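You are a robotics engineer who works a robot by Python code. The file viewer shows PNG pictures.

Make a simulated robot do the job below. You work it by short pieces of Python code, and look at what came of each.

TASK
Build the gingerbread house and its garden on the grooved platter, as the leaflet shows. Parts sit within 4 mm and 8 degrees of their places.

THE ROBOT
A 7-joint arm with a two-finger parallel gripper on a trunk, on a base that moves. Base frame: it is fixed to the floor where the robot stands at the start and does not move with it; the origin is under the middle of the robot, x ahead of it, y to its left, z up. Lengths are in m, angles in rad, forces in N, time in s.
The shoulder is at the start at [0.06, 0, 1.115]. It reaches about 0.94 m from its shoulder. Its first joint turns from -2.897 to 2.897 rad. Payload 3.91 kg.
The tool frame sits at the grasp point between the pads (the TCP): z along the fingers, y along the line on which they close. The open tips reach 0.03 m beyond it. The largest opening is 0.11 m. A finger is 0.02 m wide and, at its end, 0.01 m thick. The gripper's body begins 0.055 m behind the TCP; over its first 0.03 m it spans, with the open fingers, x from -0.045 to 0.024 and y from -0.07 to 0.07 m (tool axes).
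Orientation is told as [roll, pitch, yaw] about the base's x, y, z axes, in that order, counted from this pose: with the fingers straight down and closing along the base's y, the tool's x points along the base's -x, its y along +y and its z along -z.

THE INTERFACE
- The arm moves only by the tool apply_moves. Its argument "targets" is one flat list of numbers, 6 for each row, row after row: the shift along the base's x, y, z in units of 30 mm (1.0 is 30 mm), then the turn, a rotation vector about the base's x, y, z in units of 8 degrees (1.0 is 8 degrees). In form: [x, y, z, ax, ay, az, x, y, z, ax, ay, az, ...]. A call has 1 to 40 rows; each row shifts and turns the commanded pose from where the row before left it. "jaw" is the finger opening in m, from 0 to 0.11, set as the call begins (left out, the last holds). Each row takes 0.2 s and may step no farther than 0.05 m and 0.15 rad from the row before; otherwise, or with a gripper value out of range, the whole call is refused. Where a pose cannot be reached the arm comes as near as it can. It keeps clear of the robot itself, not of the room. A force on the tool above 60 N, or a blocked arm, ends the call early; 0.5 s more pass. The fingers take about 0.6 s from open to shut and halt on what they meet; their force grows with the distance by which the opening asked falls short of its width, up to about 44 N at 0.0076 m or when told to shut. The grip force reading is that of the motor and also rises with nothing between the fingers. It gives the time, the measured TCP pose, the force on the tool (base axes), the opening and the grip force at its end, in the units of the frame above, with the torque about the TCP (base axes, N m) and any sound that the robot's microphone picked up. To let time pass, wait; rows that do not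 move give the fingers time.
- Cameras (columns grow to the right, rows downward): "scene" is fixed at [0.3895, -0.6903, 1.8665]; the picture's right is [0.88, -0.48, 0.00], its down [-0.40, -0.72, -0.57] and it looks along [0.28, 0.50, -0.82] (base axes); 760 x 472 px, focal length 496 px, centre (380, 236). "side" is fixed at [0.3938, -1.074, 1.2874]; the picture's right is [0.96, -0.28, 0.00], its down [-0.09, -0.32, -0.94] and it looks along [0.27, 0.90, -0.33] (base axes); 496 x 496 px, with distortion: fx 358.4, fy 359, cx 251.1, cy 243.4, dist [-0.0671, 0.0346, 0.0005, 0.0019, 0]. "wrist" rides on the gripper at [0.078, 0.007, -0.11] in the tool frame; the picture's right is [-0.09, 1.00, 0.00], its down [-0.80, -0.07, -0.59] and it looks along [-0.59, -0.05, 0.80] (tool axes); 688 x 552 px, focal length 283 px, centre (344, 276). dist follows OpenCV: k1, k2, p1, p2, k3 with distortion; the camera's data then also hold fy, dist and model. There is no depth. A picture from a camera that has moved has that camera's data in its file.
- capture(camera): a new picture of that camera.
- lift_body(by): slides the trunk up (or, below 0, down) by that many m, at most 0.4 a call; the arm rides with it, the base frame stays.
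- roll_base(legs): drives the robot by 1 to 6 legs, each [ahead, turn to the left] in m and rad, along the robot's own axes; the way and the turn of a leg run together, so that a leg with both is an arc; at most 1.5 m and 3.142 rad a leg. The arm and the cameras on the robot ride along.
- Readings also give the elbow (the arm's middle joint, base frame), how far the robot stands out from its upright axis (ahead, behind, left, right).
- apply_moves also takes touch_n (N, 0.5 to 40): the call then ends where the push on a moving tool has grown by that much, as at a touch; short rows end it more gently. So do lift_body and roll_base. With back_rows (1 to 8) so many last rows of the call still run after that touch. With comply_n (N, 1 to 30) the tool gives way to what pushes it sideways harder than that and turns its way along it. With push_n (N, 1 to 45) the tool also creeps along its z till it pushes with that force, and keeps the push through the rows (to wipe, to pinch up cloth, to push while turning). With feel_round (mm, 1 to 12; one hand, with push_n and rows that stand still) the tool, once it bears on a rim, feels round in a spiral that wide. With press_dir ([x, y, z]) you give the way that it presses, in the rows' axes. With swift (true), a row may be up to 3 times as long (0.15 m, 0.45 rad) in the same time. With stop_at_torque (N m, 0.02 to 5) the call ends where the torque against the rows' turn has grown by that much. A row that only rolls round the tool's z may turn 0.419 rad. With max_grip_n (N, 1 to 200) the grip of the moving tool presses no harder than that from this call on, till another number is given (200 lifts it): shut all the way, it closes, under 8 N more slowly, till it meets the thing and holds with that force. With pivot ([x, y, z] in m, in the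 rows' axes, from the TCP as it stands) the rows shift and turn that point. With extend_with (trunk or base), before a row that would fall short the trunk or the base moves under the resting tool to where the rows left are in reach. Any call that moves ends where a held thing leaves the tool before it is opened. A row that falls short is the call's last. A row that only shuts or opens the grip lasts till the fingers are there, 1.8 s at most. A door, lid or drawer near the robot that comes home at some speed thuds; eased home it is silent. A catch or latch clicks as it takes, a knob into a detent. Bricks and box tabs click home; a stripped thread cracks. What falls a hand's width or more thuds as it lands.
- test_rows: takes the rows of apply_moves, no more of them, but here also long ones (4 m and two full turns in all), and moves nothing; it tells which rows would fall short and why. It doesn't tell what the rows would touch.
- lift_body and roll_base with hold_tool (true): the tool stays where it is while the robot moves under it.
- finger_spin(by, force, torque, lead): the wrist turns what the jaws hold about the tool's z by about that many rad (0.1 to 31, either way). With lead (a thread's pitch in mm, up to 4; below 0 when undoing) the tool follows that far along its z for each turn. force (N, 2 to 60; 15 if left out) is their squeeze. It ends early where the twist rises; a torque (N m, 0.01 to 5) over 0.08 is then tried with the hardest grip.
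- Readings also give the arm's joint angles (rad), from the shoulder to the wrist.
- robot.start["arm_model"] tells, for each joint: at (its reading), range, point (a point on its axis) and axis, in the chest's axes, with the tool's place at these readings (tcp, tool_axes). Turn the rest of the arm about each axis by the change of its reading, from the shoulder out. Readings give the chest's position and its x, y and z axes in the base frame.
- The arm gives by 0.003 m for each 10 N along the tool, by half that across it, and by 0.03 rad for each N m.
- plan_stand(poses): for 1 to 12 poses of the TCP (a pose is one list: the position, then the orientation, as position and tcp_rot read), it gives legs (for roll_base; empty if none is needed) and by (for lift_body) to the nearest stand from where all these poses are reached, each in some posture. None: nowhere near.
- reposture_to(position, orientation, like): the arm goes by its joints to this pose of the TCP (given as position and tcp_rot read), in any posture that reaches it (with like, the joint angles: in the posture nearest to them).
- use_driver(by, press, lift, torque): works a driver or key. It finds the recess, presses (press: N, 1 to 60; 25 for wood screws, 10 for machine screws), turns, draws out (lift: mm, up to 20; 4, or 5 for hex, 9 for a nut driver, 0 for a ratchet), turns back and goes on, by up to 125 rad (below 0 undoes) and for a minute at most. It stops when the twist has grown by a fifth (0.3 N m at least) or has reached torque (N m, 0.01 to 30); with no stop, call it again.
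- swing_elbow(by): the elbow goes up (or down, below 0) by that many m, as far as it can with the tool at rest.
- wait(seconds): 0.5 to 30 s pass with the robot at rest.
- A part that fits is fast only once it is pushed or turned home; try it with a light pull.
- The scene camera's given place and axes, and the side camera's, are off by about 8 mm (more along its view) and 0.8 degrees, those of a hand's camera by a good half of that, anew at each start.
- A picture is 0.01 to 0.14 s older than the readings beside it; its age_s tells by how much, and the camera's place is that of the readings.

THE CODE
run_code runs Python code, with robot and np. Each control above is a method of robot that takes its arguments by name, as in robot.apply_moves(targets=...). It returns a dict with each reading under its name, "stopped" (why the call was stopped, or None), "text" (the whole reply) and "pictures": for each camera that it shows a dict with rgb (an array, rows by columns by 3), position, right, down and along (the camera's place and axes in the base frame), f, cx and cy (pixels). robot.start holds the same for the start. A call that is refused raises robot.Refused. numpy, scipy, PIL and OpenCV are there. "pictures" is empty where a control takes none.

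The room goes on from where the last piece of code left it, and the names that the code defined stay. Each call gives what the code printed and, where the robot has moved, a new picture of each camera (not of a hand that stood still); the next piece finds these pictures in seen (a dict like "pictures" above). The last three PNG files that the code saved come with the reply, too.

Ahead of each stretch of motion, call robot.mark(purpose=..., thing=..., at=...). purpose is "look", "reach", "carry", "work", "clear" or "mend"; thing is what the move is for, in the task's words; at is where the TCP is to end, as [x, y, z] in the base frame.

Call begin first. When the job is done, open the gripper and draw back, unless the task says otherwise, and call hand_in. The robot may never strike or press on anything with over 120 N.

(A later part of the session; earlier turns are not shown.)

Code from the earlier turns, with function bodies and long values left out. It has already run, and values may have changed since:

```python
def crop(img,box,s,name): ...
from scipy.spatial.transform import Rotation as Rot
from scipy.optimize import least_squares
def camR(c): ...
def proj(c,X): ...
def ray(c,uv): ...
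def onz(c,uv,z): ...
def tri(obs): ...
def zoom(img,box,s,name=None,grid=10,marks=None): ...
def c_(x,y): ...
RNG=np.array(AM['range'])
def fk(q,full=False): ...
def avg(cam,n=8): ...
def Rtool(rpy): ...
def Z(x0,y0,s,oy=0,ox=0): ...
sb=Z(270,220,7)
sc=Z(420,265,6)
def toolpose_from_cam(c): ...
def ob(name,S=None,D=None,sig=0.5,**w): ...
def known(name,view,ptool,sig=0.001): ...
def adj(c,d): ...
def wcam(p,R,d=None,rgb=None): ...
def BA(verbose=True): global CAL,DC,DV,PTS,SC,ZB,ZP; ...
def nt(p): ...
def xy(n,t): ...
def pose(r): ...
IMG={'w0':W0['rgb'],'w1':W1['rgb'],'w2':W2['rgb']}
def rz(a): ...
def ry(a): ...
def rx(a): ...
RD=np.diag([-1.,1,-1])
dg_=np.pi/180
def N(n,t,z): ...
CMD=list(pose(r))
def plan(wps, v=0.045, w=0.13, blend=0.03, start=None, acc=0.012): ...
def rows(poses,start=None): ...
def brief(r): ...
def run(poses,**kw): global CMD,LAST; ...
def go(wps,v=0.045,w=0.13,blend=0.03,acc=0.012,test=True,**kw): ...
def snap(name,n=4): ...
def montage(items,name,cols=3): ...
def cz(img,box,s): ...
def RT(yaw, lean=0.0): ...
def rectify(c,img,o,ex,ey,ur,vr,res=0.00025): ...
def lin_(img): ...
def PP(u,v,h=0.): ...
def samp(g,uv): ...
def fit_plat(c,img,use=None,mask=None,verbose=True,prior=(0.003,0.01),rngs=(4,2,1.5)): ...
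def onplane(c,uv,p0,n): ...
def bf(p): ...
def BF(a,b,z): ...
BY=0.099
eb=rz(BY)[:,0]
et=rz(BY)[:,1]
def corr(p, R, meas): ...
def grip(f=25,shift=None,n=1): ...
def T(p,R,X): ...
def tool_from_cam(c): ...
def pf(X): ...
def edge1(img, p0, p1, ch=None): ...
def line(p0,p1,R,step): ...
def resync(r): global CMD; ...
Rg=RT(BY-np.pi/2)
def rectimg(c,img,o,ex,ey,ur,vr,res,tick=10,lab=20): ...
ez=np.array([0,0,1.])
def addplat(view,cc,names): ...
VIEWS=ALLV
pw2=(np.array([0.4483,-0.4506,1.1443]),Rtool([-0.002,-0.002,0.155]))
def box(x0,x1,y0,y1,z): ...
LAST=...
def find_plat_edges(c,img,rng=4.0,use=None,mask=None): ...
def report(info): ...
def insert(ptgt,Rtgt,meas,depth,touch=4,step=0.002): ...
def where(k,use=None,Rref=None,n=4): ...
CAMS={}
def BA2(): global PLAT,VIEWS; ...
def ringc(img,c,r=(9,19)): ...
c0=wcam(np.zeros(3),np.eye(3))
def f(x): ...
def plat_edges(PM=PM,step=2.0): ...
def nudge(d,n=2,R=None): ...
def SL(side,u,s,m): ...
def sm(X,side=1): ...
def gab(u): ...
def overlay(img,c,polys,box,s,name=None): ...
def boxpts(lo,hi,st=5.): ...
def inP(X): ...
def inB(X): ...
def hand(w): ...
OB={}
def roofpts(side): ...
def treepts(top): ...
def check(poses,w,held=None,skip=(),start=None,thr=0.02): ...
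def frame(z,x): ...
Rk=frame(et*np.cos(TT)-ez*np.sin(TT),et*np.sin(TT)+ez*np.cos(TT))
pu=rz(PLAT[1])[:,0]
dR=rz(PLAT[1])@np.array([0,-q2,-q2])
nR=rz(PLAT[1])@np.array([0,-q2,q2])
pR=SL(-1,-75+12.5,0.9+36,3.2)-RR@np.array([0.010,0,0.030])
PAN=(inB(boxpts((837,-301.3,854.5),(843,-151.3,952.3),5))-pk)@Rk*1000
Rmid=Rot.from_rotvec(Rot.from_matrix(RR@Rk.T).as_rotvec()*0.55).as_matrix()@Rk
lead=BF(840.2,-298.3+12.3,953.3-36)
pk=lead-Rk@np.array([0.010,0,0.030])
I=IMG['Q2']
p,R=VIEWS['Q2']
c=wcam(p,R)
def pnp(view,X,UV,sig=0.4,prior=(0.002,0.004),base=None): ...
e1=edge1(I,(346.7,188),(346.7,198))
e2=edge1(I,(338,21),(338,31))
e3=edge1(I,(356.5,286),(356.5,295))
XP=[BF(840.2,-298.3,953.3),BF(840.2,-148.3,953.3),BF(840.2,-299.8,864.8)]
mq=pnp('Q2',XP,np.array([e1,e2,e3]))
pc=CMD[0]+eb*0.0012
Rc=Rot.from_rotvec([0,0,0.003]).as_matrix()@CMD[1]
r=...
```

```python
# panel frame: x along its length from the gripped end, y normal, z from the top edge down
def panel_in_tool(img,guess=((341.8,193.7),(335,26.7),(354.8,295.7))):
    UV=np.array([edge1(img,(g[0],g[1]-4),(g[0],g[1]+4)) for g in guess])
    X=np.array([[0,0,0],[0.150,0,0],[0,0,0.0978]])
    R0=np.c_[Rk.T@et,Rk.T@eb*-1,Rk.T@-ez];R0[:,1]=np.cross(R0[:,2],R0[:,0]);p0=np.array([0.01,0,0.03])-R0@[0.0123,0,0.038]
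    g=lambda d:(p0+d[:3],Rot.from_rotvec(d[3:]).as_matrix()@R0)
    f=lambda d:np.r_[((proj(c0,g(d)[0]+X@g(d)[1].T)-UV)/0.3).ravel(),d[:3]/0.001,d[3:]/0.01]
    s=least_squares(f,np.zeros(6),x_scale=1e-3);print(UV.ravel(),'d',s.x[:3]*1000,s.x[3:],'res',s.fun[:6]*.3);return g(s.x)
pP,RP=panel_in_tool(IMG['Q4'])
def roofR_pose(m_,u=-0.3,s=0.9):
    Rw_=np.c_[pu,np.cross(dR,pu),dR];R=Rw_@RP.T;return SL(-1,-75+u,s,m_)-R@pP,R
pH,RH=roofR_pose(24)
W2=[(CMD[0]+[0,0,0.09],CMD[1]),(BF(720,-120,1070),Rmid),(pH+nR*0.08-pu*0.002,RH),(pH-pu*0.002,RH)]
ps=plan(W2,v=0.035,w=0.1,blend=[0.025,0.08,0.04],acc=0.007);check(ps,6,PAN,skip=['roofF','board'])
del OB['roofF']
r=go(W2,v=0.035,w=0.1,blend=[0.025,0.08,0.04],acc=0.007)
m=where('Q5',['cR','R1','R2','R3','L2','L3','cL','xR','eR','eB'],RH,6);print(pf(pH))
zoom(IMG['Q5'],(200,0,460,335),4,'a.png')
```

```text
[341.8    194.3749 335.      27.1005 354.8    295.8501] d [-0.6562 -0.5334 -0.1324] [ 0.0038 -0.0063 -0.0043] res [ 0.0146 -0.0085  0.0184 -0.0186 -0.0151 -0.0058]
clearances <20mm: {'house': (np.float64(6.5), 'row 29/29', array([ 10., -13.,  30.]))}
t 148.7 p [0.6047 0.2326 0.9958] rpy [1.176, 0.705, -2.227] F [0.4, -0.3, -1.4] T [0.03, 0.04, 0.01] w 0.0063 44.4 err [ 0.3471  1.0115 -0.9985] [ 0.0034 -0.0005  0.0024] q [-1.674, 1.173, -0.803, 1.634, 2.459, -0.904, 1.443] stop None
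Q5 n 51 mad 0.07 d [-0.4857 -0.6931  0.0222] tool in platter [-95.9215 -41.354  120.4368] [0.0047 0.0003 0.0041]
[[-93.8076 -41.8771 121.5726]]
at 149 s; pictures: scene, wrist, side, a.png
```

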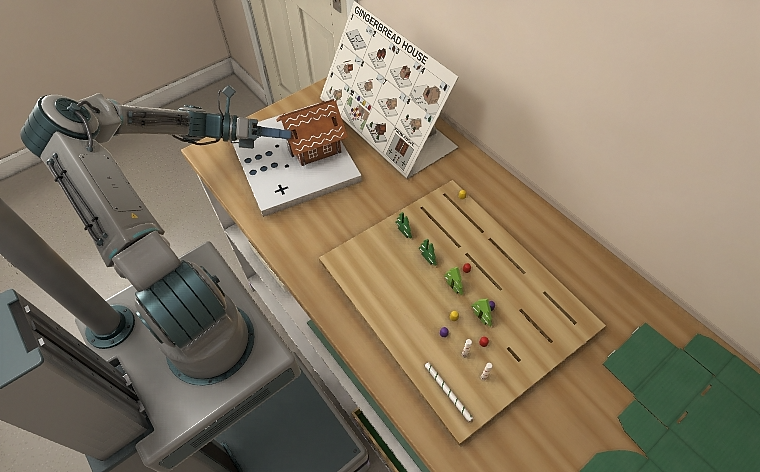

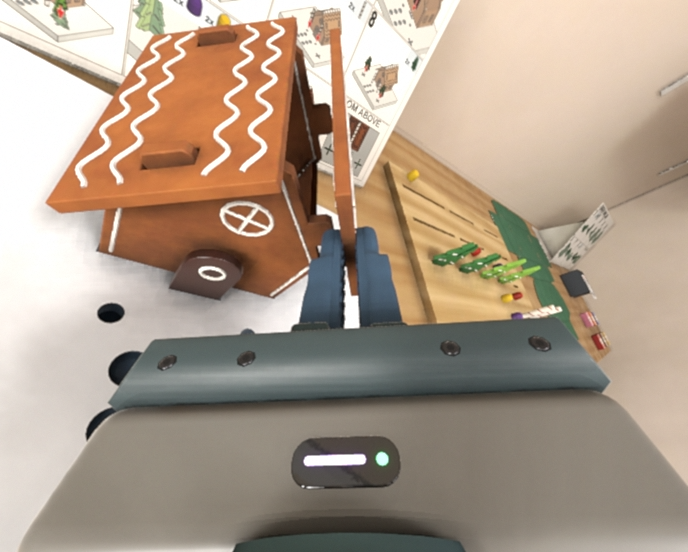

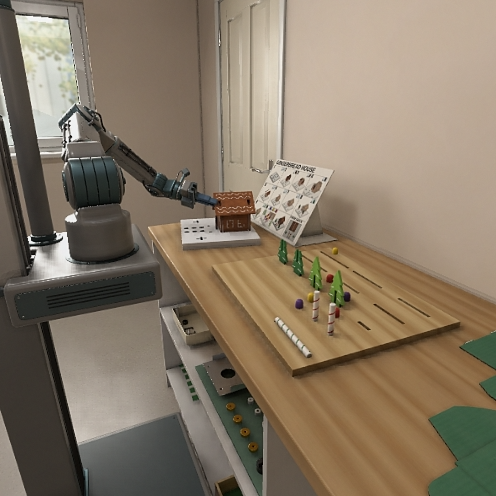

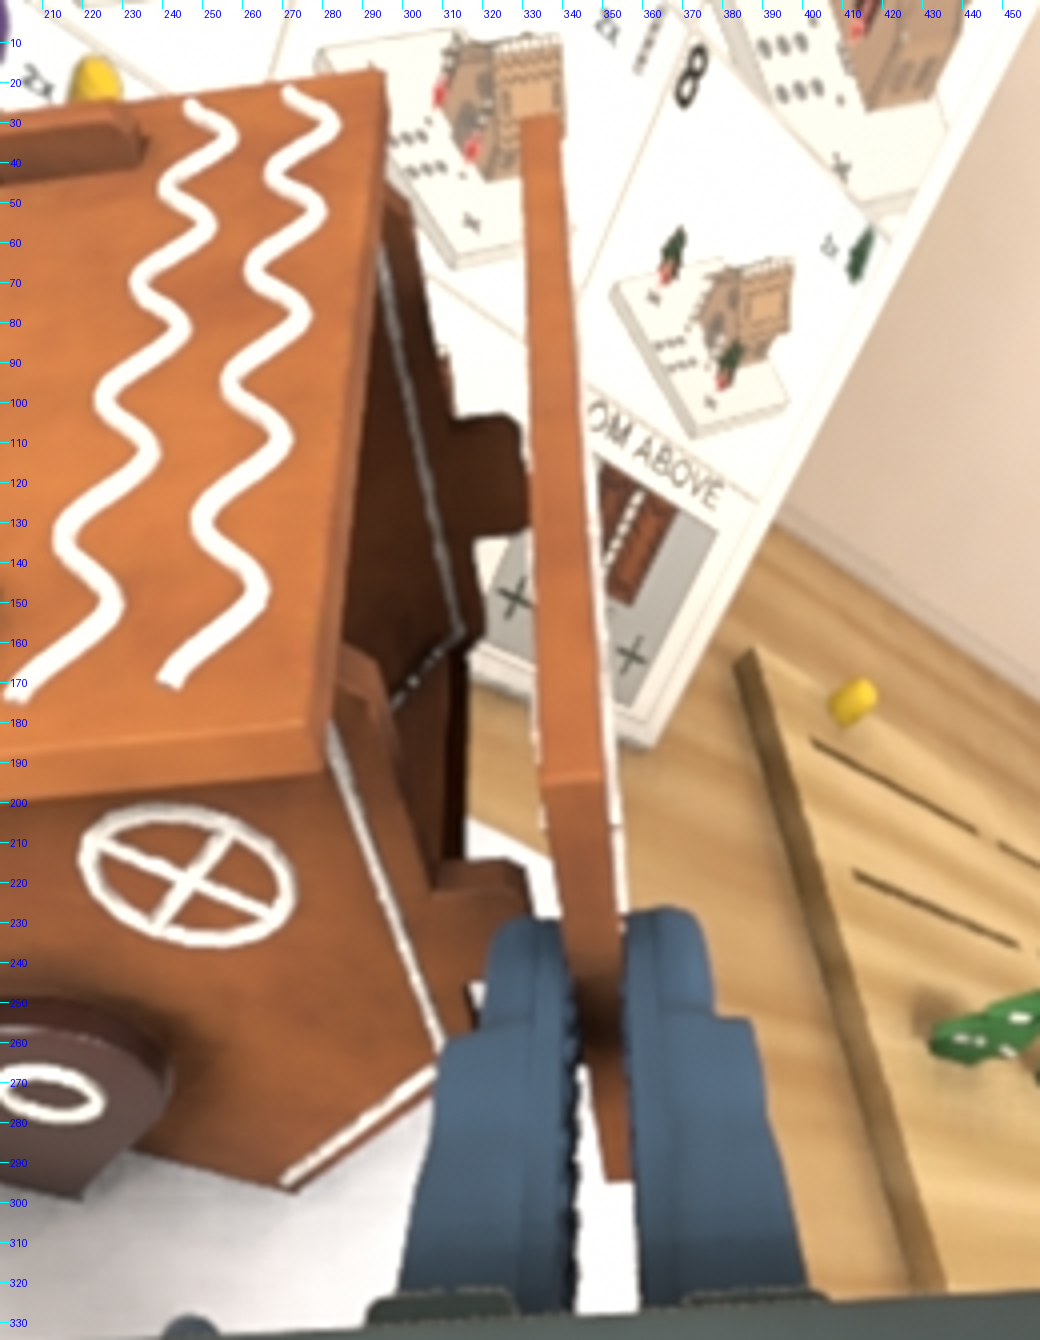

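```python
cc=CAMS['Q5']
pP,RP=panel_in_tool(IMG['Q5'],((342.3,194),(335,28),(354,294.7)))
def pan_world(m): 
    return lambda X:m[0]+(pP+np.atleast_2d(X)/1000@RP.T)@m[1].T
pw=pan_world(m)
print('panel corners u,s,m',sm(pw([[0,0,0],[150,0,0],[0,0,97.8],[150,0,97.8]]),-1))
rl=lambda m_:np.array([SL(1,u,s,m_) for u,s in[(-75,2.6),(75,2.6),(75,100.4),(-75,100.4),(-75,2.6)]])
overlay(IMG['Q5'],cc,[gab(-58.4),gab(-52.2),gab(51.9),rl(0),rl(6.2)],(30,0,370,340),4,'a.png')
```

```text
[342.3    195.1843 335.      27.9496 354.     295.1353] d [-1.4044 -0.4306  0.9859] [ 0.0076 -0.0031  0.0012] res [-0.0209 -0.0541  0.0168 -0.0728  0.0372  0.136 ]
panel corners u,s,m [[-76.7892   2.4329  23.0206]
 [ 73.207    1.5947  22.3525]
 [-76.2476 100.2251  21.9162]
 [ 73.7486  99.387   21.248 ]]
at 149 s; pictures: a.png
```

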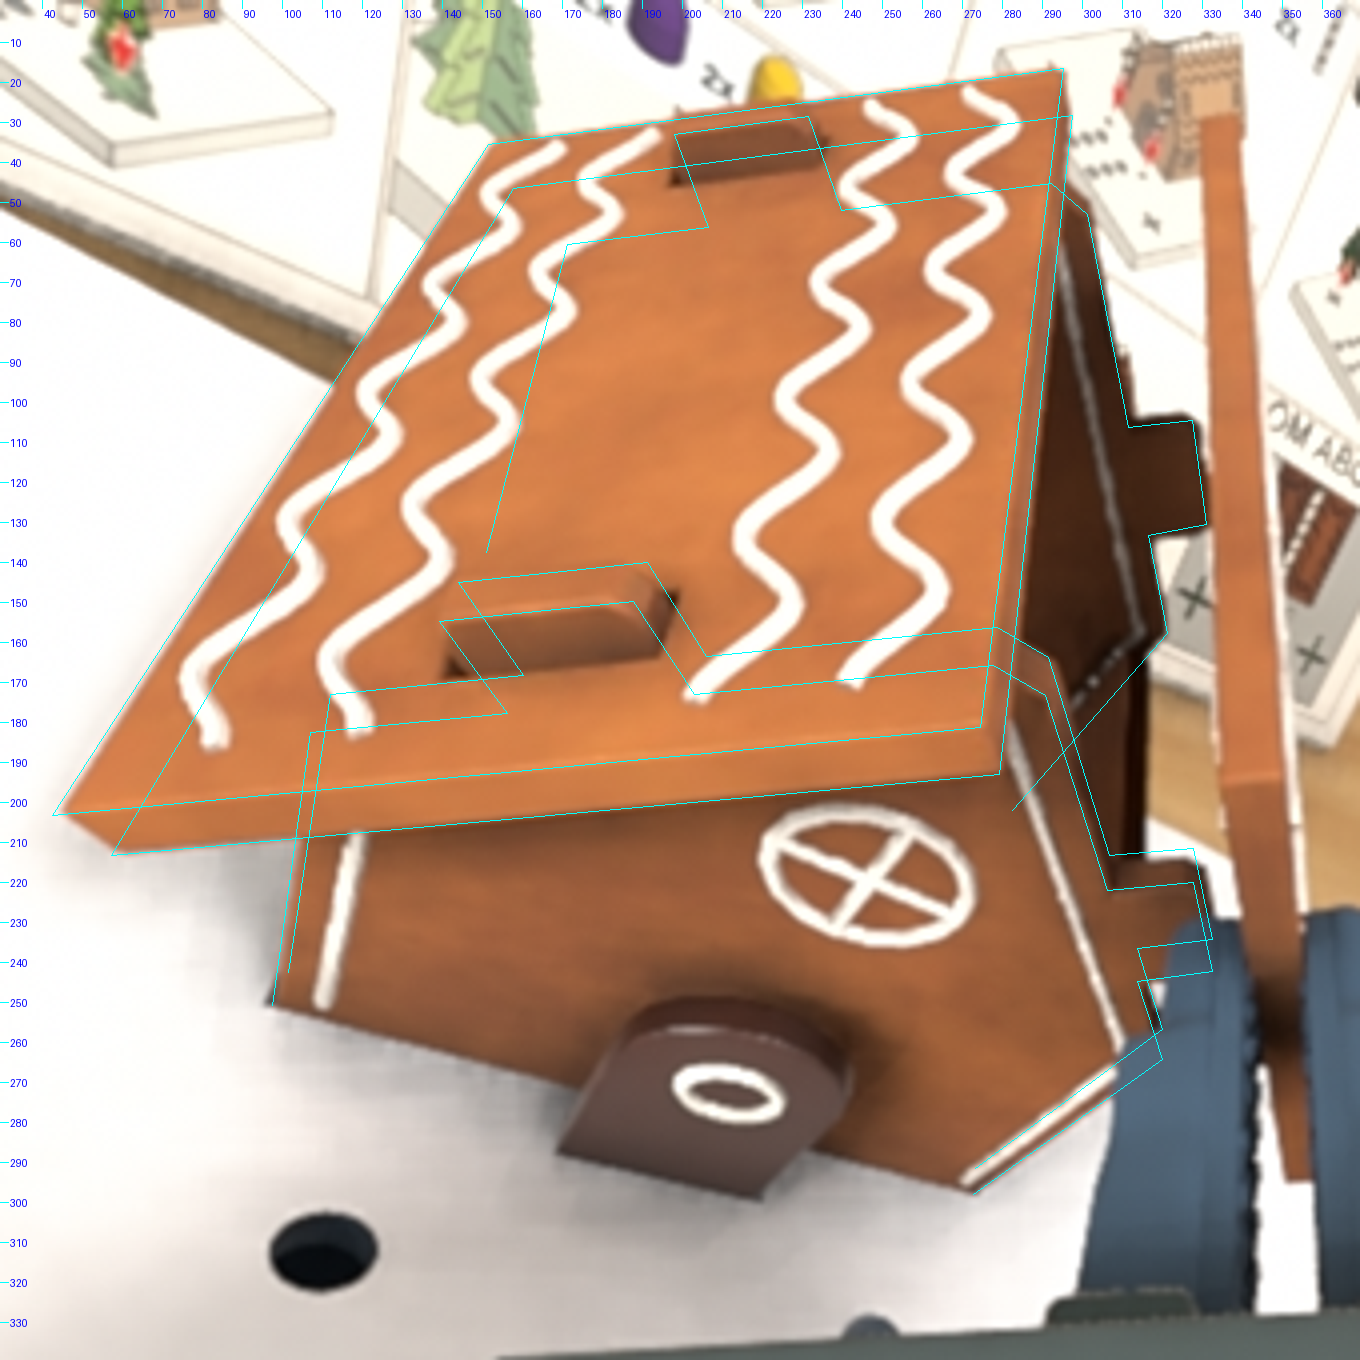

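```python
pA,RA=panel_in_tool(IMG['Q4']);pP=(pP+pA)/2;RP=Rot.from_matrix([RP,RA]).mean().as_matrix()
print(sm(pan_world(m)([[0,0,0],[150,0,0],[0,0,97.8],[150,0,97.8]]),-1))
pt_,Rt_=roofR_pose(19,u=-0.5,s=1.0)
pc,Rc=corr(pt_,Rt_,m)
ps=line(CMD[0],pc,Rc,0.002)+[(pc,Rc)]+line(pc,pc-nR*0.019,Rc,0.0015)
r=run(ps,touch_n=2.5)
m=where('Q6',['cR','R1','R2','R3','L2','L3','cL','xR','eR','eB'],Rt_,5)
pP2,RP2=panel_in_tool(IMG['Q6'],((342.3,194),(335,28),(354,294.7)))
print(sm(pan_world(m)([[0,0,0],[150,0,0],[0,0,97.8],[150,0,97.8]]),-1))
overlay(IMG['Q6'],CAMS['Q6'],[gab(-58.4),gab(51.9)],(200,0,420,340),4,'a.png')
```

```text
[341.8    194.3749 335.      27.1005 354.8    295.8501] d [-0.6562 -0.5334 -0.1324] [ 0.0038 -0.0063 -0.0043] res [ 0.0146 -0.0085  0.0184 -0.0186 -0.0151 -0.0058]
[[-77.1427   1.8602  22.9726]
 [ 72.8549   1.2612  22.3874]
 [-76.7552  99.6563  22.1908]
 [ 73.2425  99.0573  21.6056]]
t 152.9 p [0.6089 0.2471 0.9823] rpy [1.186, 0.699, -2.231] F [-1.5, -1.0, 0.8] T [0.08, 0.02, -0.06] w 0.0063 43.9 err [0. 0. 0.] [0. 0. 0.] q [-1.634, 1.215, -0.773, 1.546, 2.475, -0.953, 1.424] stop stopped in row 17: the force on the tool changed by as much as was asked; the commanded pose now lies on the row's line, as far along as the tool got
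   ["stopped in row 17: the force on the tool changed by as much as was asked; the commanded pose now lies on the row's line, as far along as the tool got"]
Q6 n 32 mad 0.07 d [-0.2236 -0.6889 -0.0173] tool in platter [-93.4077 -26.6942 106.4497] [ 0.0022 -0.0008 -0.0119]
[342.3    195.2941 335.      28.5454 354.     295.1423] d [-1.5417 -0.4469  1.2364] [ 0.0077 -0.004   0.0011] res [-0.0209 -0.0591  0.0157 -0.0879  0.0385  0.163 ]
[[-74.2279   1.6127   2.7666]
 [ 75.7615   2.8059   4.0904]
 [-75.0039  99.4094   2.5427]
 [ 74.9855 100.6026   3.8664]]
at 153 s; pictures: scene, wrist, side, a.png
```

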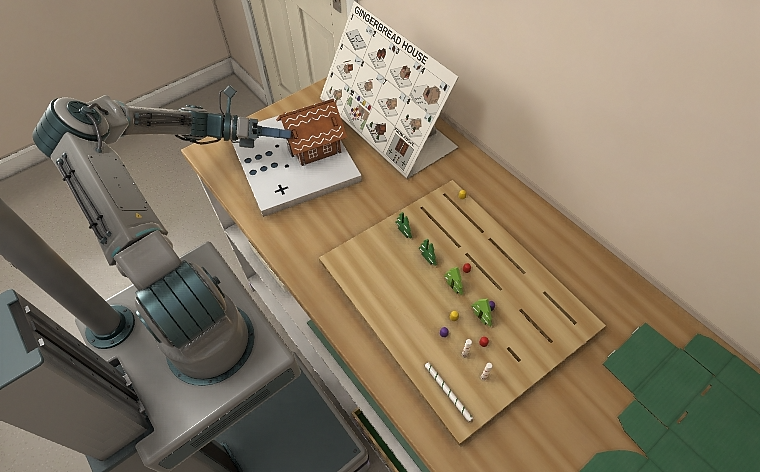

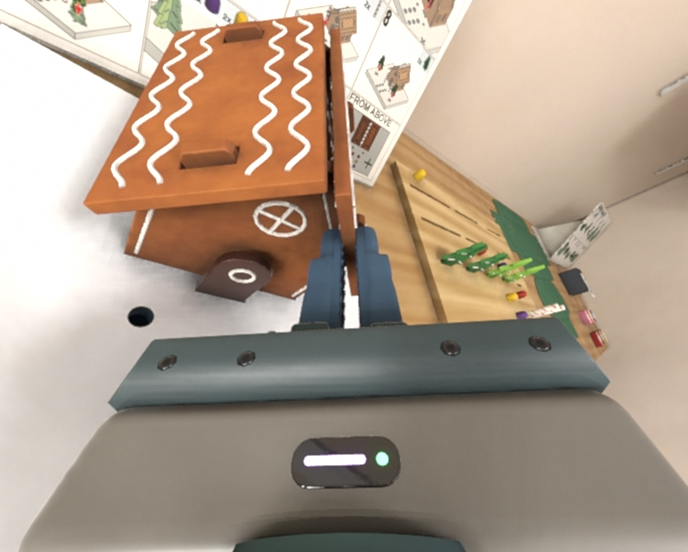

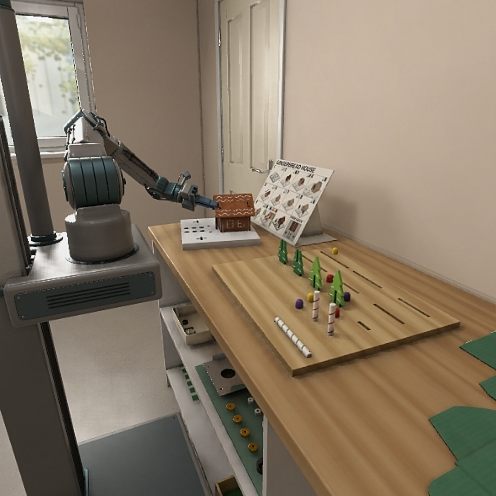

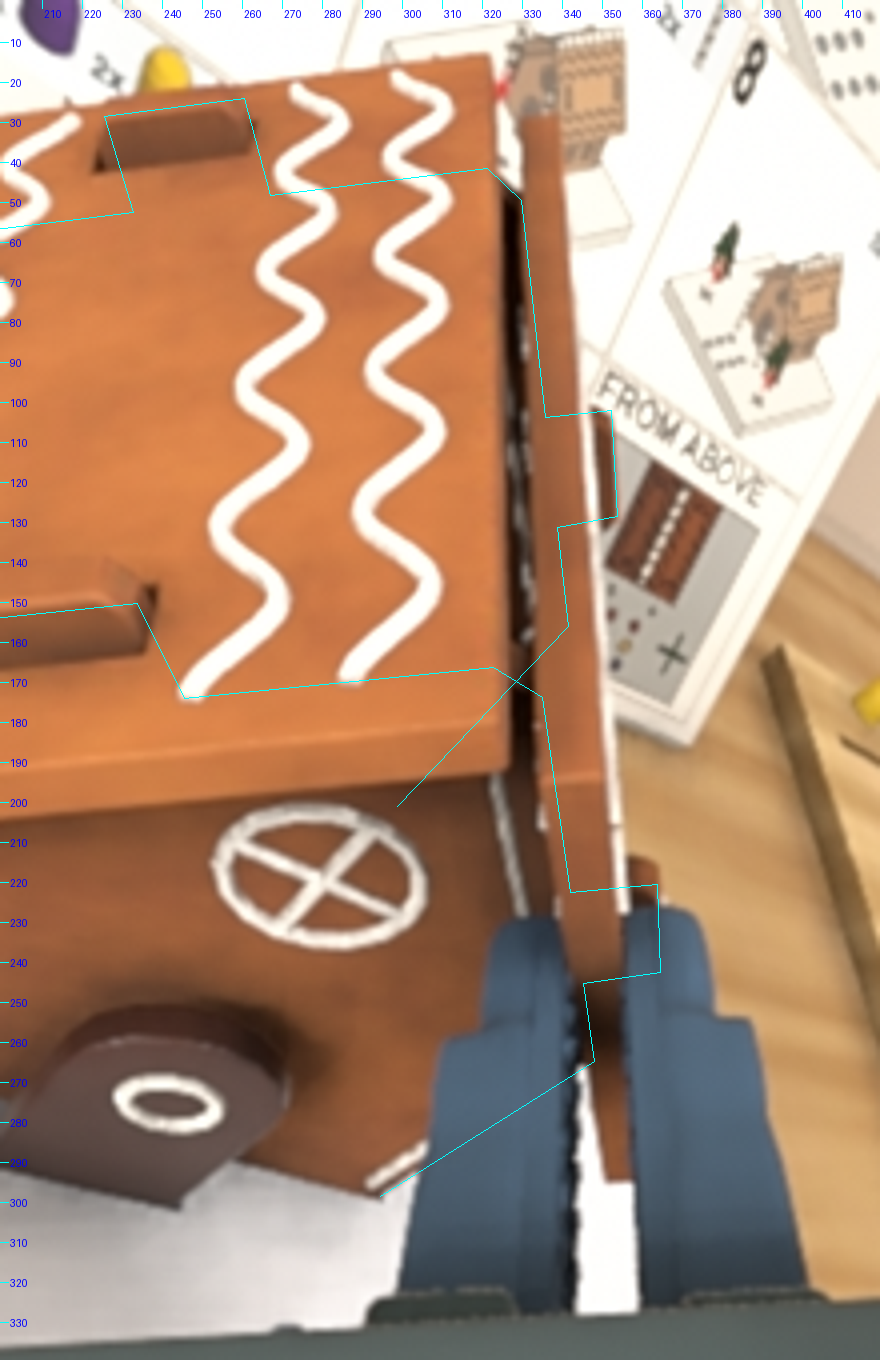

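```python
ra=tri([(SC,sc(43,600)),(DC,sb(48,690))])[0];rb=tri([(SC,sc(301,924)),(DC,c_(553,820))])[0];print(bf(ra),bf(rb))
cw=wcam(*pw2);print(bf(onz(cw,(270,271),0.869)),bf(onz(cw,(356,268.7),0.869)))
OB['roofR']=roofpts(-1)
rc=BF(bf((ra+rb)/2)[0],bf((ra+rb)/2)[1],897)
robot.mark(purpose="clear",thing="second roof panel",at=list(CMD[0]-CMD[1][:,2]*0.04))
r=run([(CMD[0],CMD[1])]*2,jaw=0.02)
Rmid=Rot.from_rotvec(Rot.from_matrix(Rg@CMD[1].T).as_rotvec()*0.6).as_matrix()@CMD[1]
W1=[(CMD[0]-CMD[1][:,2]*0.05,CMD[1]),(BF(580,-120,1030),Rmid),(rc+[0,0.02,0.09],Rg),(rc+[0,0,0.045],Rg)]
ps=plan(W1,blend=[0.02,0.1,0.03],acc=0.01);check(ps,20)
robot.mark(purpose="reach",thing="ridge rod",at=list(rc))
r=go(W1,blend=[0.02,0.1,0.03],acc=0.01)
snap('K1',5);zoom(IMG['K1'],(270,30,440,335),4,'a.png')
```

```text
[ 590.0779 -488.9107  871.5671] [ 591.5157 -622.984   867.6584]
[ 593.3521 -629.0318  869.    ] [ 592.2208 -485.1818  869.    ]
t 153.8 p [0.6087 0.2476 0.9821] rpy [1.186, 0.699, -2.231] F [0.2, -0.2, -1.1] T [0.0, 0.02, -0.02] w 0.0204 0.0 err [-0.2  0.5 -0.2] [0. 0. 0.] q [-1.634, 1.215, -0.773, 1.545, 2.475, -0.953, 1.424] stop None
   ['mean force: [0.11, -0.53, 0.28]']
clearances <20mm: {'house': (np.float64(4.4), 'row 1/24', array([ 10., -17.,  30.])), 'roofR': (np.float64(6.7), 'row 1/24', array([ 2., 10., 30.]))}
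NOT RUN would fall short: row 11, 12, 13, 14, 15, 16, 17, 18, 19, 20, 21, 22, 23 (row 11: joint 4 at its end (1 is at the shoulder); short by 0.034 m and 0.087 rad; another posture of the arm reaches the last pose; with extend_with the robot looks for a place from which the rows are in reach)
at 154 s; pictures: scene, wrist, side, a.png
```

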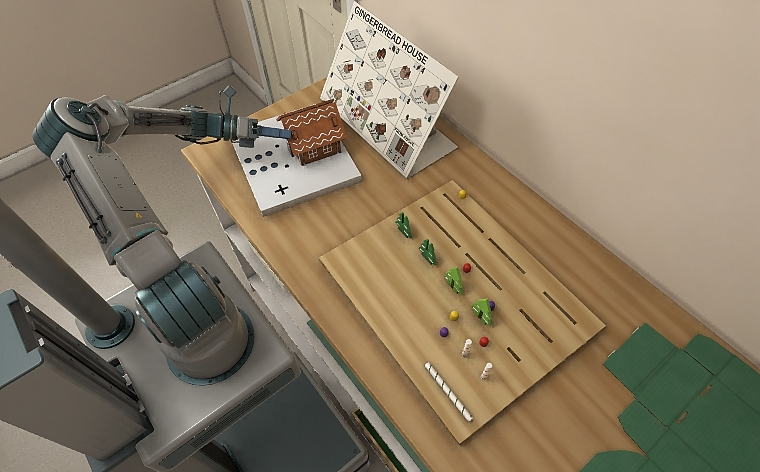

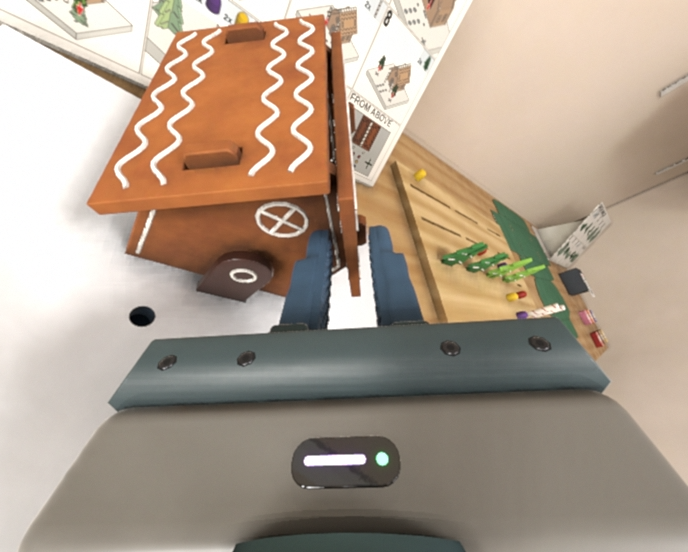

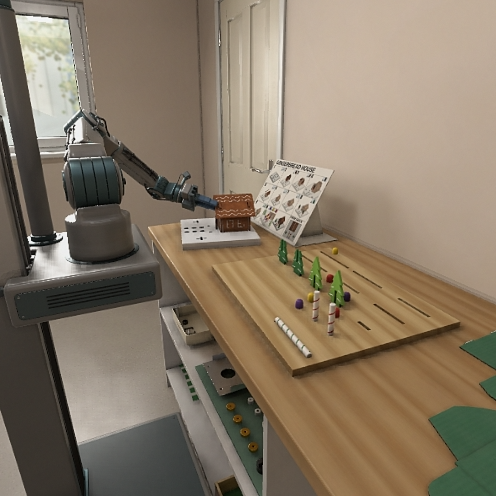

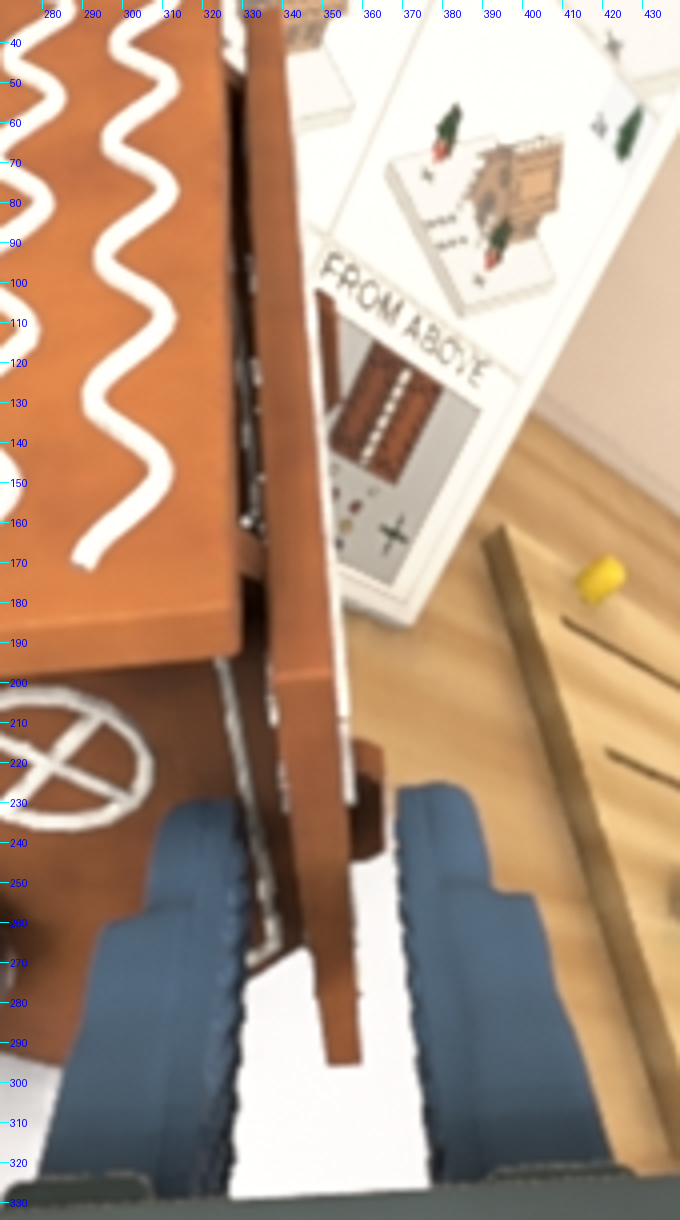

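```python
def chest(r=None):
    r=r or LAST;return np.array(r['chest position']),np.array(r['chest axes']).T
def fkw(q):
    cp,cR=chest();p,R,pp,aa=fk(q,True);return cp+cR@p,cR@R,cp+pp@cR.T
def ik(p,R,q0,w=0.002):
    def f(q):
        a,B,_=fkw(q);return np.r_[a-p,0.2*Rot.from_matrix(B@R.T).as_rotvec(),w*(q-q0)]
    s=least_squares(f,np.clip(q0,RNG[:,0]+1e-3,RNG[:,1]-1e-3),bounds=(RNG[:,0],RNG[:,1]));return s.x,np.linalg.norm(s.fun[:6])
qn=np.array(LAST['joint angles']);print(fkw(qn)[0],pose(LAST)[0])
pr=CMD[0]-CMD[1][:,2]*0.06+np.array([0,0,0.03]);q1_,e=ik(pr,CMD[1],qn);print(q1_,e)
for zh in (0.95,0.99):
    q2_,e=ik(np.r_[rc[:2],zh],Rg,np.array([0.65,0.5,0,1.9,0,0.75,0.95]));print(q2_,e)
    ps=[fkw(q1_+(q2_-q1_)*u)[:2] for u in np.linspace(0,1,21)[1:]]
    for p_,R_ in ps[::2]: print(bf(p_).round(),R_[:,2].round(2))
    check(ps,20,start=(pr,CMD[1]),thr=0.04)
# Cartesian alternative
Ra=rz(0.1)@ry(-52*dg_)@rz(-1.2)@RD
Wc_=[(CMD[0]-CMD[1][:,2]*0.05,CMD[1]),(BF(700,-60,1040),Rot.from_matrix([CMD[1],Ra]).mean().as_matrix()),(BF(740,-380,1060),Ra),(rc+[0.01,0.0,0.12],Rg),(rc+[0,0,0.045],Rg)]
ps=plan(Wc_,blend=[0.02,0.1,0.1,0.03],acc=0.01);print(len(ps),robot.test_rows(targets=rows(ps))['text'])
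```

```text
[0.6095 0.2481 0.9821] [0.6087 0.2476 0.9821]
[-1.7219  1.1202 -0.7673  1.5376  2.496  -1.0817  1.3666] 3.7747502347387143e-06
[ 0.801   0.6238  0.0005  1.99   -0.0002  0.5282  0.8278] 1.0659740689532888e-05
[ 639.  189. 1029.] [ 0.88 -0.37 -0.29]
[ 741.  125. 1022.] [ 0.88 -0.35 -0.32]
[ 819.   46. 1008.] [ 0.86 -0.33 -0.4 ]
[871. -44. 991.] [ 0.81 -0.3  -0.5 ]
[ 894. -138.  972.] [ 0.75 -0.26 -0.61]
[ 890. -232.  956.] [ 0.65 -0.21 -0.73]
[ 859. -320.  944.] [ 0.53 -0.16 -0.83]
[ 805. -401.  937.] [ 0.4  -0.11 -0.91]
[ 732. -472.  937.] [ 0.25 -0.06 -0.97]
[ 641. -531.  944.] [ 0.09 -0.02 -1.  ]
clearances <40mm: {'house': (np.float64(1.3), 'row 3/20', array([ 15., -53., -55.])), 'roofL': (np.float64(0.7), 'row 3/20', array([  4., -53., -61.])), 'board': (np.float64(36.1), 'row 16/20', array([ 10., -20.,  30.])), 'd2': (np.float64(34.0), 'row 14/20', array([ 26., -53., -55.])), 'l1': (np.float64(13.6), 'row 16/20', array([ 11., -26., -13.])), 'l2': (np.float64(0.5), 'row 17/20', array([ 2., 10., 14.])), 'red2': (np.float64(17.8), 'row 15/20', array([ 10., -20.,  30.])), 'purple2': (np.float64(24.3), 'row 16/20', array([-10., -10.,  30.])), 'red1': (np.float64(27.6), 'row 18/20', array([-10.,  10.,  30.])), 'yellow1': (np.float64(24.9), 'row 17/20', array([ 10., -20.,  30.])), 'purple1': (np.float64(33.0), 'row 18/20', array([ 10., -20.,  30.])), 'cane1': (np.float64(0.6), 'row 18/20', array([-10., -17.,  30.])), 'cane2': (np.float64(23.9), 'row 20/20', array([-11.,  26.,  10.])), 'leaflet': (np.float64(31.4), 'row 8/20', array([ 10., -20.,  30.])), 'roofR': (np.float64(0.9), 'row 3/20', array([-13., -53., -72.]))}
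[ 0.7933  0.5406 -0.009   1.983   0.0084  0.6184  0.8204] 8.86878174683099e-06
[ 639.  190. 1030.] [ 0.88 -0.37 -0.29]
[ 742.  129. 1026.] [ 0.88 -0.34 -0.33]
[ 821.   52. 1016.] [ 0.86 -0.3  -0.41]
[ 874.  -35. 1004.] [ 0.82 -0.26 -0.51]
[ 898. -128.  990.] [ 0.75 -0.22 -0.62]
[ 895. -221.  979.] [ 0.66 -0.17 -0.73]
[ 866. -310.  972.] [ 0.55 -0.12 -0.83]
[ 812. -393.  970.] [ 0.42 -0.07 -0.91]
[ 737. -467.  973.] [ 0.26 -0.03 -0.96]
[ 643. -530.  983.] [ 0.09 -0.01 -1.  ]
clearances <40mm: {'house': (np.float64(2.8), 'row 3/20', array([  9., -53., -55.])), 'roofL': (np.float64(0.9), 'row 3/20', array([  4., -53., -55.])), 'l1': (np.float64(26.0), 'row 16/20', array([ 11., -26.,  10.])), 'l2': (np.float64(1.1), 'row 17/20', array([-2., 10., 30.])), 'cane1': (np.float64(9.5), 'row 18/20', array([-10., -20.,  30.])), 'cane2': (np.float64(34.8), 'row 20/20', array([-10.,  20.,  30.])), 'leaflet': (np.float64(33.1), 'row 8/20', array([ 10., -20.,  30.])), 'roofR': (np.float64(0.4), 'row 3/20', array([ -8., -53., -55.]))}
29 every row is in reach
at 154 s; pictures: scene, wrist, side
```

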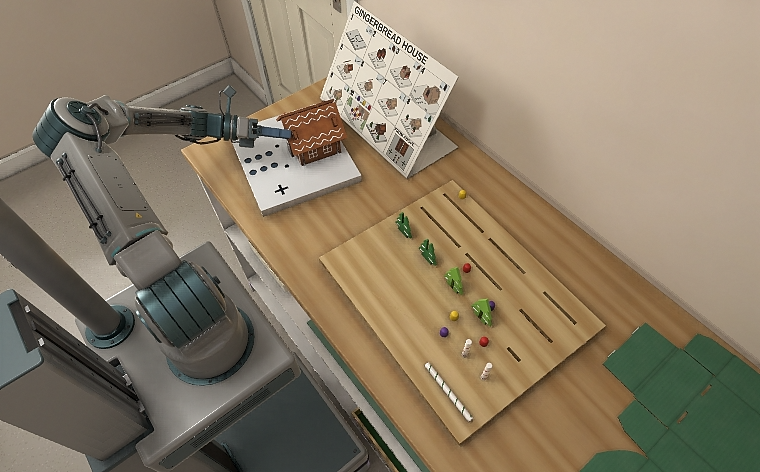

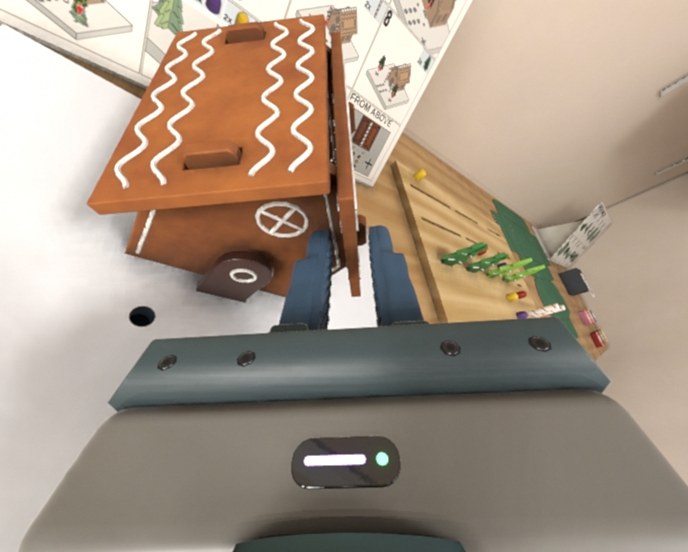

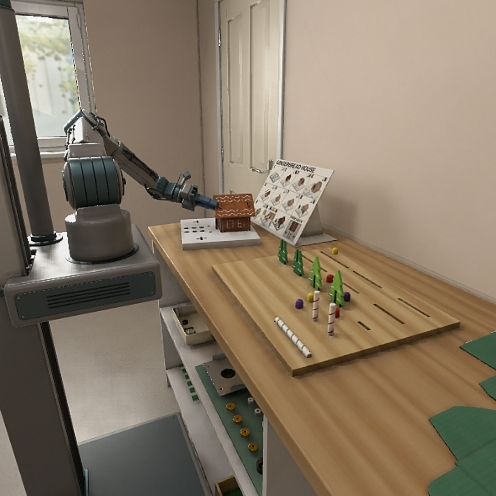

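```python
Wc_=[(CMD[0]-CMD[1][:,2]*0.05,CMD[1]),(BF(620,30,1050),Rot.from_matrix([CMD[1],CMD[1],CMD[1],Ra]).mean().as_matrix()),(BF(720,-180,1060),Rot.from_matrix([CMD[1],Ra,Ra]).mean().as_matrix()),(BF(730,-400,1060),Ra),(rc+[0.0,0.0,0.13],Rg),(rc+[0,0,0.045],Rg)]
bl_=[0.02,0.08,0.1,0.1,0.04]
ps=plan(Wc_,blend=bl_,acc=0.01);print(len(ps),robot.test_rows(targets=rows(ps))['text']);check(ps,20,thr=0.03)
q=qn.copy()
for p_,R_ in ps:
    q,e=ik(p_,R_,q);print(q.round(2),round(e,4),fkw(q)[2][3].round(2))
```

```text
30 every row is in reach
clearances <30mm: {'house': (np.float64(4.4), 'row 1/30', array([ 10., -17.,  30.])), 'door': (np.float64(24.5), 'row 1/30', array([-10., -20.,  30.])), 'roofL': (np.float64(27.1), 'row 1/30', array([ 11., -26.,   6.])), 'roofR': (np.float64(6.7), 'row 2/30', array([10., 10., 26.]))}
[-1.65  1.21 -0.77  1.55  2.48 -0.96  1.42] 0.0 [0.22 0.14 1.26]
[-1.67  1.2  -0.76  1.54  2.49 -1.    1.42] 0.0 [0.21 0.14 1.26]
[-1.7   1.18 -0.76  1.55  2.49 -1.02  1.41] 0.0 [0.2  0.14 1.27]
[-1.73  1.12 -0.78  1.68  2.44 -0.94  1.41] 0.0 [0.19 0.13 1.29]
[-1.77  1.07 -0.84  1.85  2.35 -0.81  1.43] 0.0 [0.18 0.12 1.31]
[-1.81  1.03 -0.91  2.01  2.25 -0.69  1.45] 0.0 [0.17 0.11 1.33]
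[-1.84  1.02 -1.    2.15  2.11 -0.54  1.5 ] 0.0 [0.16 0.1  1.33]
[-1.88  1.07 -1.13  2.27  1.92 -0.34  1.59] 0.0 [0.15 0.1  1.32]
[-1.75  0.93 -1.06  2.37  1.34 -0.42  1.95] 0.0001 [0.2  0.09 1.36]
[-1.58  0.8  -0.99  2.44  0.96 -0.54  2.08] 0.0 [0.26 0.07 1.4 ]
[-1.41  0.72 -0.95  2.49  0.66 -0.63  2.1 ] 0.0 [0.31 0.05 1.42]
[-1.24  0.65 -0.94  2.52  0.39 -0.69  2.1 ] 0.0 [0.35 0.02 1.44]
[-1.08  0.61 -0.95  2.53  0.13 -0.74  2.08] 0.0 [ 0.38 -0.    1.45]
[-0.92  0.58 -0.95  2.53 -0.11 -0.77  2.06] 0.0 [ 0.41 -0.03  1.46]
[-0.77  0.57 -0.97  2.51 -0.33 -0.81  2.04] 0.0 [ 0.43 -0.06  1.46]
[-0.62  0.57 -0.98  2.48 -0.54 -0.84  2.04] 0.0 [ 0.46 -0.08  1.46]
[-0.49  0.58 -0.99  2.43 -0.74 -0.86  2.05] 0.0 [ 0.47 -0.11  1.46]
[-0.4   0.58 -1.01  2.38 -0.92 -0.84  2.1 ] 0.0 [ 0.48 -0.13  1.46]
[-0.33  0.58 -1.02  2.33 -1.09 -0.81  2.2 ] 0.0 [ 0.49 -0.14  1.46]
[-0.28  0.58 -1.04  2.29 -1.29 -0.77  2.34] 0.0 [ 0.49 -0.15  1.46]
[-0.26  0.6  -1.09  2.25 -1.49 -0.76  2.53] 0.0 [ 0.5  -0.15  1.46]
[-0.25  0.65 -1.14  2.2  -1.68 -0.8   2.72] 0.0 [ 0.51 -0.15  1.44]
[-0.22  0.71 -1.19  2.15 -1.83 -0.87  2.86] 0.0 [ 0.53 -0.15  1.43]
[-0.18  0.78 -1.22  2.09 -1.95 -0.95  2.98] 0.0 [ 0.55 -0.16  1.41]
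[-0.18  0.99 -1.37  2.02 -1.94 -1.16  3.  ] 0.0 [ 0.59 -0.15  1.35]
[-0.14  1.13 -1.42  1.98 -1.91 -1.27  3.  ] 0.0 [ 0.62 -0.15  1.31]
[-0.12  1.17 -1.37  1.98 -1.87 -1.25  2.99] 0.0 [ 0.62 -0.16  1.29]
[-0.1   1.21 -1.33  1.99 -1.83 -1.22  2.97] 0.0 [ 0.63 -0.16  1.28]
[-0.09  1.23 -1.3   1.99 -1.8  -1.2   2.96] 0.0 [ 0.63 -0.16  1.27]
[-0.09  1.23 -1.3   1.99 -1.79 -1.19  2.96] 0.0 [ 0.63 -0.16  1.27]
at 154 s; pictures: scene, wrist, side
```

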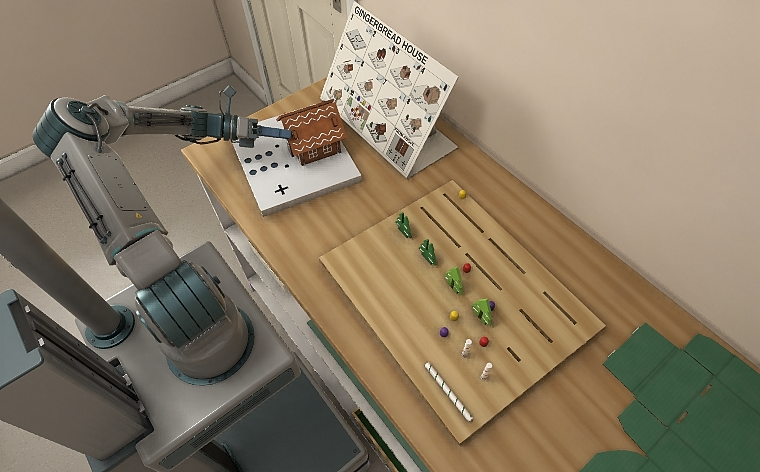

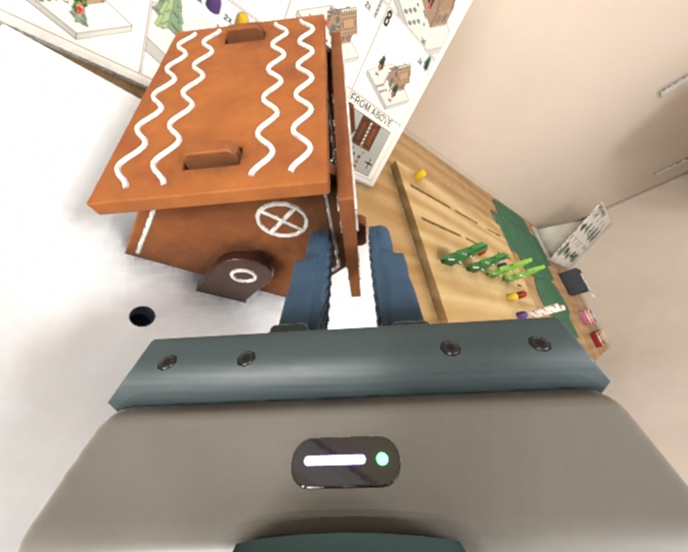

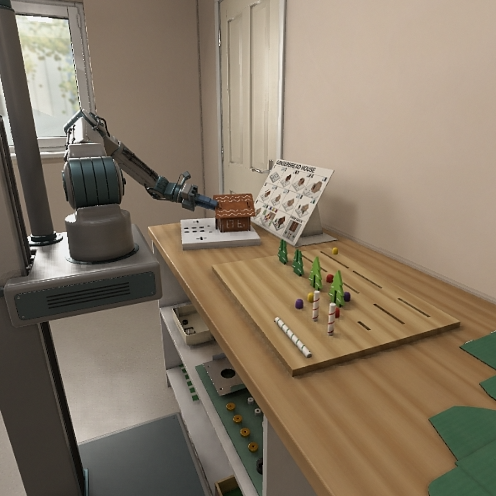

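```python
Wc_=[(CMD[0]-CMD[1][:,2]*0.05,CMD[1]),(BF(620,30,1055),Rot.from_matrix([CMD[1],CMD[1],CMD[1],Ra]).mean().as_matrix()),(BF(715,-170,1075),Rot.from_matrix([CMD[1],Ra,Ra,Ra]).mean().as_matrix())]
robot.mark(purpose="reach",thing="ridge rod",at=[float(x) for x in np.r_[rc[:2],0.897]])
r=go(Wc_,blend=[0.02,0.08],acc=0.01)
qn=np.array(LAST['joint angles'])
for zh in (0.96,1.0):
    q2_,e=ik(np.r_[rc[:2],zh],Rg,np.array([0.65,0.5,0,1.9,0,0.75,0.95]));print(q2_,e)
    ps=[fkw(qn+(q2_-qn)*u)[:2] for u in np.linspace(0,1,21)[1:]]
    for p_,R_ in ps[::2]: print(bf(p_).round(),R_[:,2].round(2))
    check(ps,20,thr=0.05)
```

```text
t 157.6 p [ 0.7296 -0.0987  1.0748] rpy [1.018, -0.114, -1.471] F [-0.2, 0.0, -1.0] T [0.01, 0.03, 0.01] w 0.0204 0.1 err [ 1.2985 -0.2018 -0.2   ] [-0.0009  0.0041  0.001 ] q [-1.136, 0.553, -1.026, 2.491, -0.002, -0.606, 1.993] stop None
[ 0.7984  0.6022 -0.0018  1.9905  0.002   0.549   0.8267] 1.020513402075794e-05
[ 723. -193. 1062.] [ 0.82 -0.03 -0.57]
[ 727. -241. 1038.] [ 0.75 -0.14 -0.65]
[ 726. -288. 1016.] [ 0.65 -0.22 -0.73]
[ 718. -332.  996.] [ 0.54 -0.27 -0.8 ]
[ 706. -374.  980.] [ 0.43 -0.29 -0.86]
[ 690. -412.  967.] [ 0.32 -0.28 -0.91]
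[ 672. -448.  958.] [ 0.21 -0.25 -0.94]
[ 651. -481.  953.] [ 0.13 -0.2  -0.97]
[ 628. -512.  952.] [ 0.06 -0.13 -0.99]
[ 604. -542.  956.] [ 0.01 -0.04 -1.  ]
clearances <50mm: {'d2': (np.float64(45.9), 'row 6/20', array([ 10., -20.,  30.])), 'l1': (np.float64(18.2), 'row 9/20', array([10., 20., 30.])), 'l2': (np.float64(46.6), 'row 12/20', array([-10.,  20.,  30.])), 'yellow1': (np.float64(44.9), 'row 14/20', array([10., 17., 30.])), 'purple1': (np.float64(36.8), 'row 14/20', array([ 10., -17.,  30.])), 'cane1': (np.float64(3.6), 'row 16/20', array([-10.,  20.,  30.])), 'cane2': (np.float64(39.2), 'row 19/20', array([-11.,  26.,  10.]))}
[ 0.7903  0.5205 -0.0117  1.9805  0.0098  0.6407  0.8199] 8.442990452568167e-06
[ 722. -193. 1063.] [ 0.82 -0.03 -0.57]
[ 727. -241. 1040.] [ 0.74 -0.14 -0.66]
[ 725. -287. 1021.] [ 0.64 -0.21 -0.73]
[ 718. -331. 1005.] [ 0.54 -0.26 -0.8 ]
[ 706. -372.  992.] [ 0.42 -0.28 -0.86]
[ 691. -410.  984.] [ 0.31 -0.27 -0.91]
[ 673. -446.  980.] [ 0.21 -0.24 -0.95]
[ 653. -480.  980.] [ 0.13 -0.19 -0.97]
[ 630. -511.  985.] [ 0.06 -0.12 -0.99]
[ 605. -541.  994.] [ 0.02 -0.04 -1.  ]
clearances <50mm: {'l1': (np.float64(26.3), 'row 10/20', array([10., 20., 30.])), 'cane1': (np.float64(20.1), 'row 16/20', array([-6., 20., 30.])), 'cane2': (np.float64(47.9), 'row 18/20', array([-10.,  20.,  30.]))}
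at 158 s; pictures: scene, wrist, side
```

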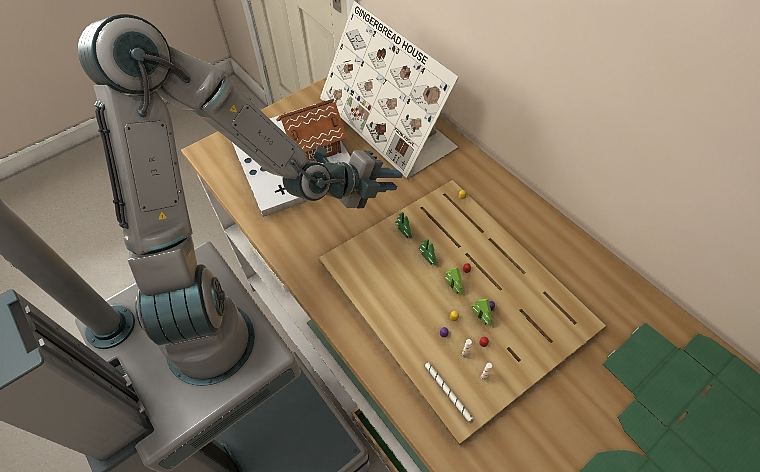

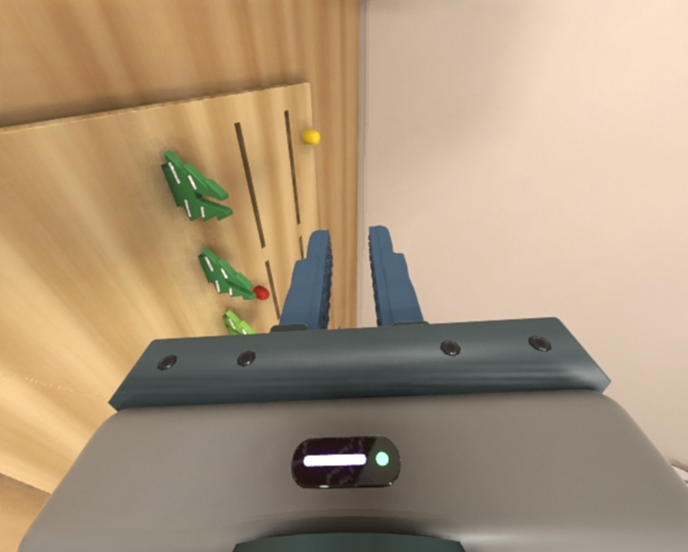

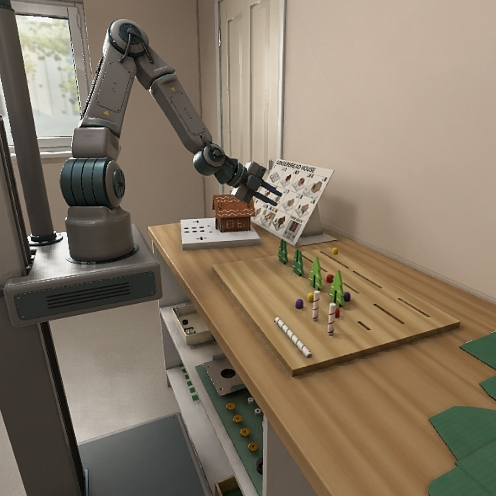

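```python
ph=np.r_[rc[:2],1.04];q2_,e=ik(ph,Rg,np.array([0.65,0.5,0,1.9,0,0.75,0.95]))
r=robot.reposture_to(position=[float(x) for x in ph],orientation=[0,0,float(BY-np.pi/2)],like=[float(x) for x in q2_]);LAST=r;CMD=[ph.copy(),Rg.copy()];brief(r)
if not r['stopped']:
    r=go([(np.r_[rc[:2],0.935],Rg)],v=0.035,acc=0.012,jaw=0.03)
    snap('K1',5);zoom(IMG['K1'],(270,30,440,335),4,'a.png')
```

```text
t 162.0 p [ 0.6416 -0.4945  1.0413] rpy [0.002, 0.0, -1.473] F [0.9, -0.4, -0.8] T [-0.02, 0.0, 0.04] w 0.0204 0.1 err [-1.2529  0.3317  1.3   ] [ 0.0002 -0.002  -0.0012] q [0.761, 0.447, -0.045, 1.96, 0.031, 0.737, 0.806] stop None
t 163.6 p [ 0.6404 -0.4958  0.9346] rpy [0.0, 0.0, -1.472] F [0.4, 0.3, 0.3] T [-0.01, 0.01, -0.02] w 0.0301 0.1 err [-2.4529 -0.9683 -0.4   ] [ 0.      0.     -0.0002] q [0.768, 0.658, -0.044, 1.993, 0.058, 0.49, 0.778] stop None
at 164 s; pictures: scene, wrist, side, a.png
```

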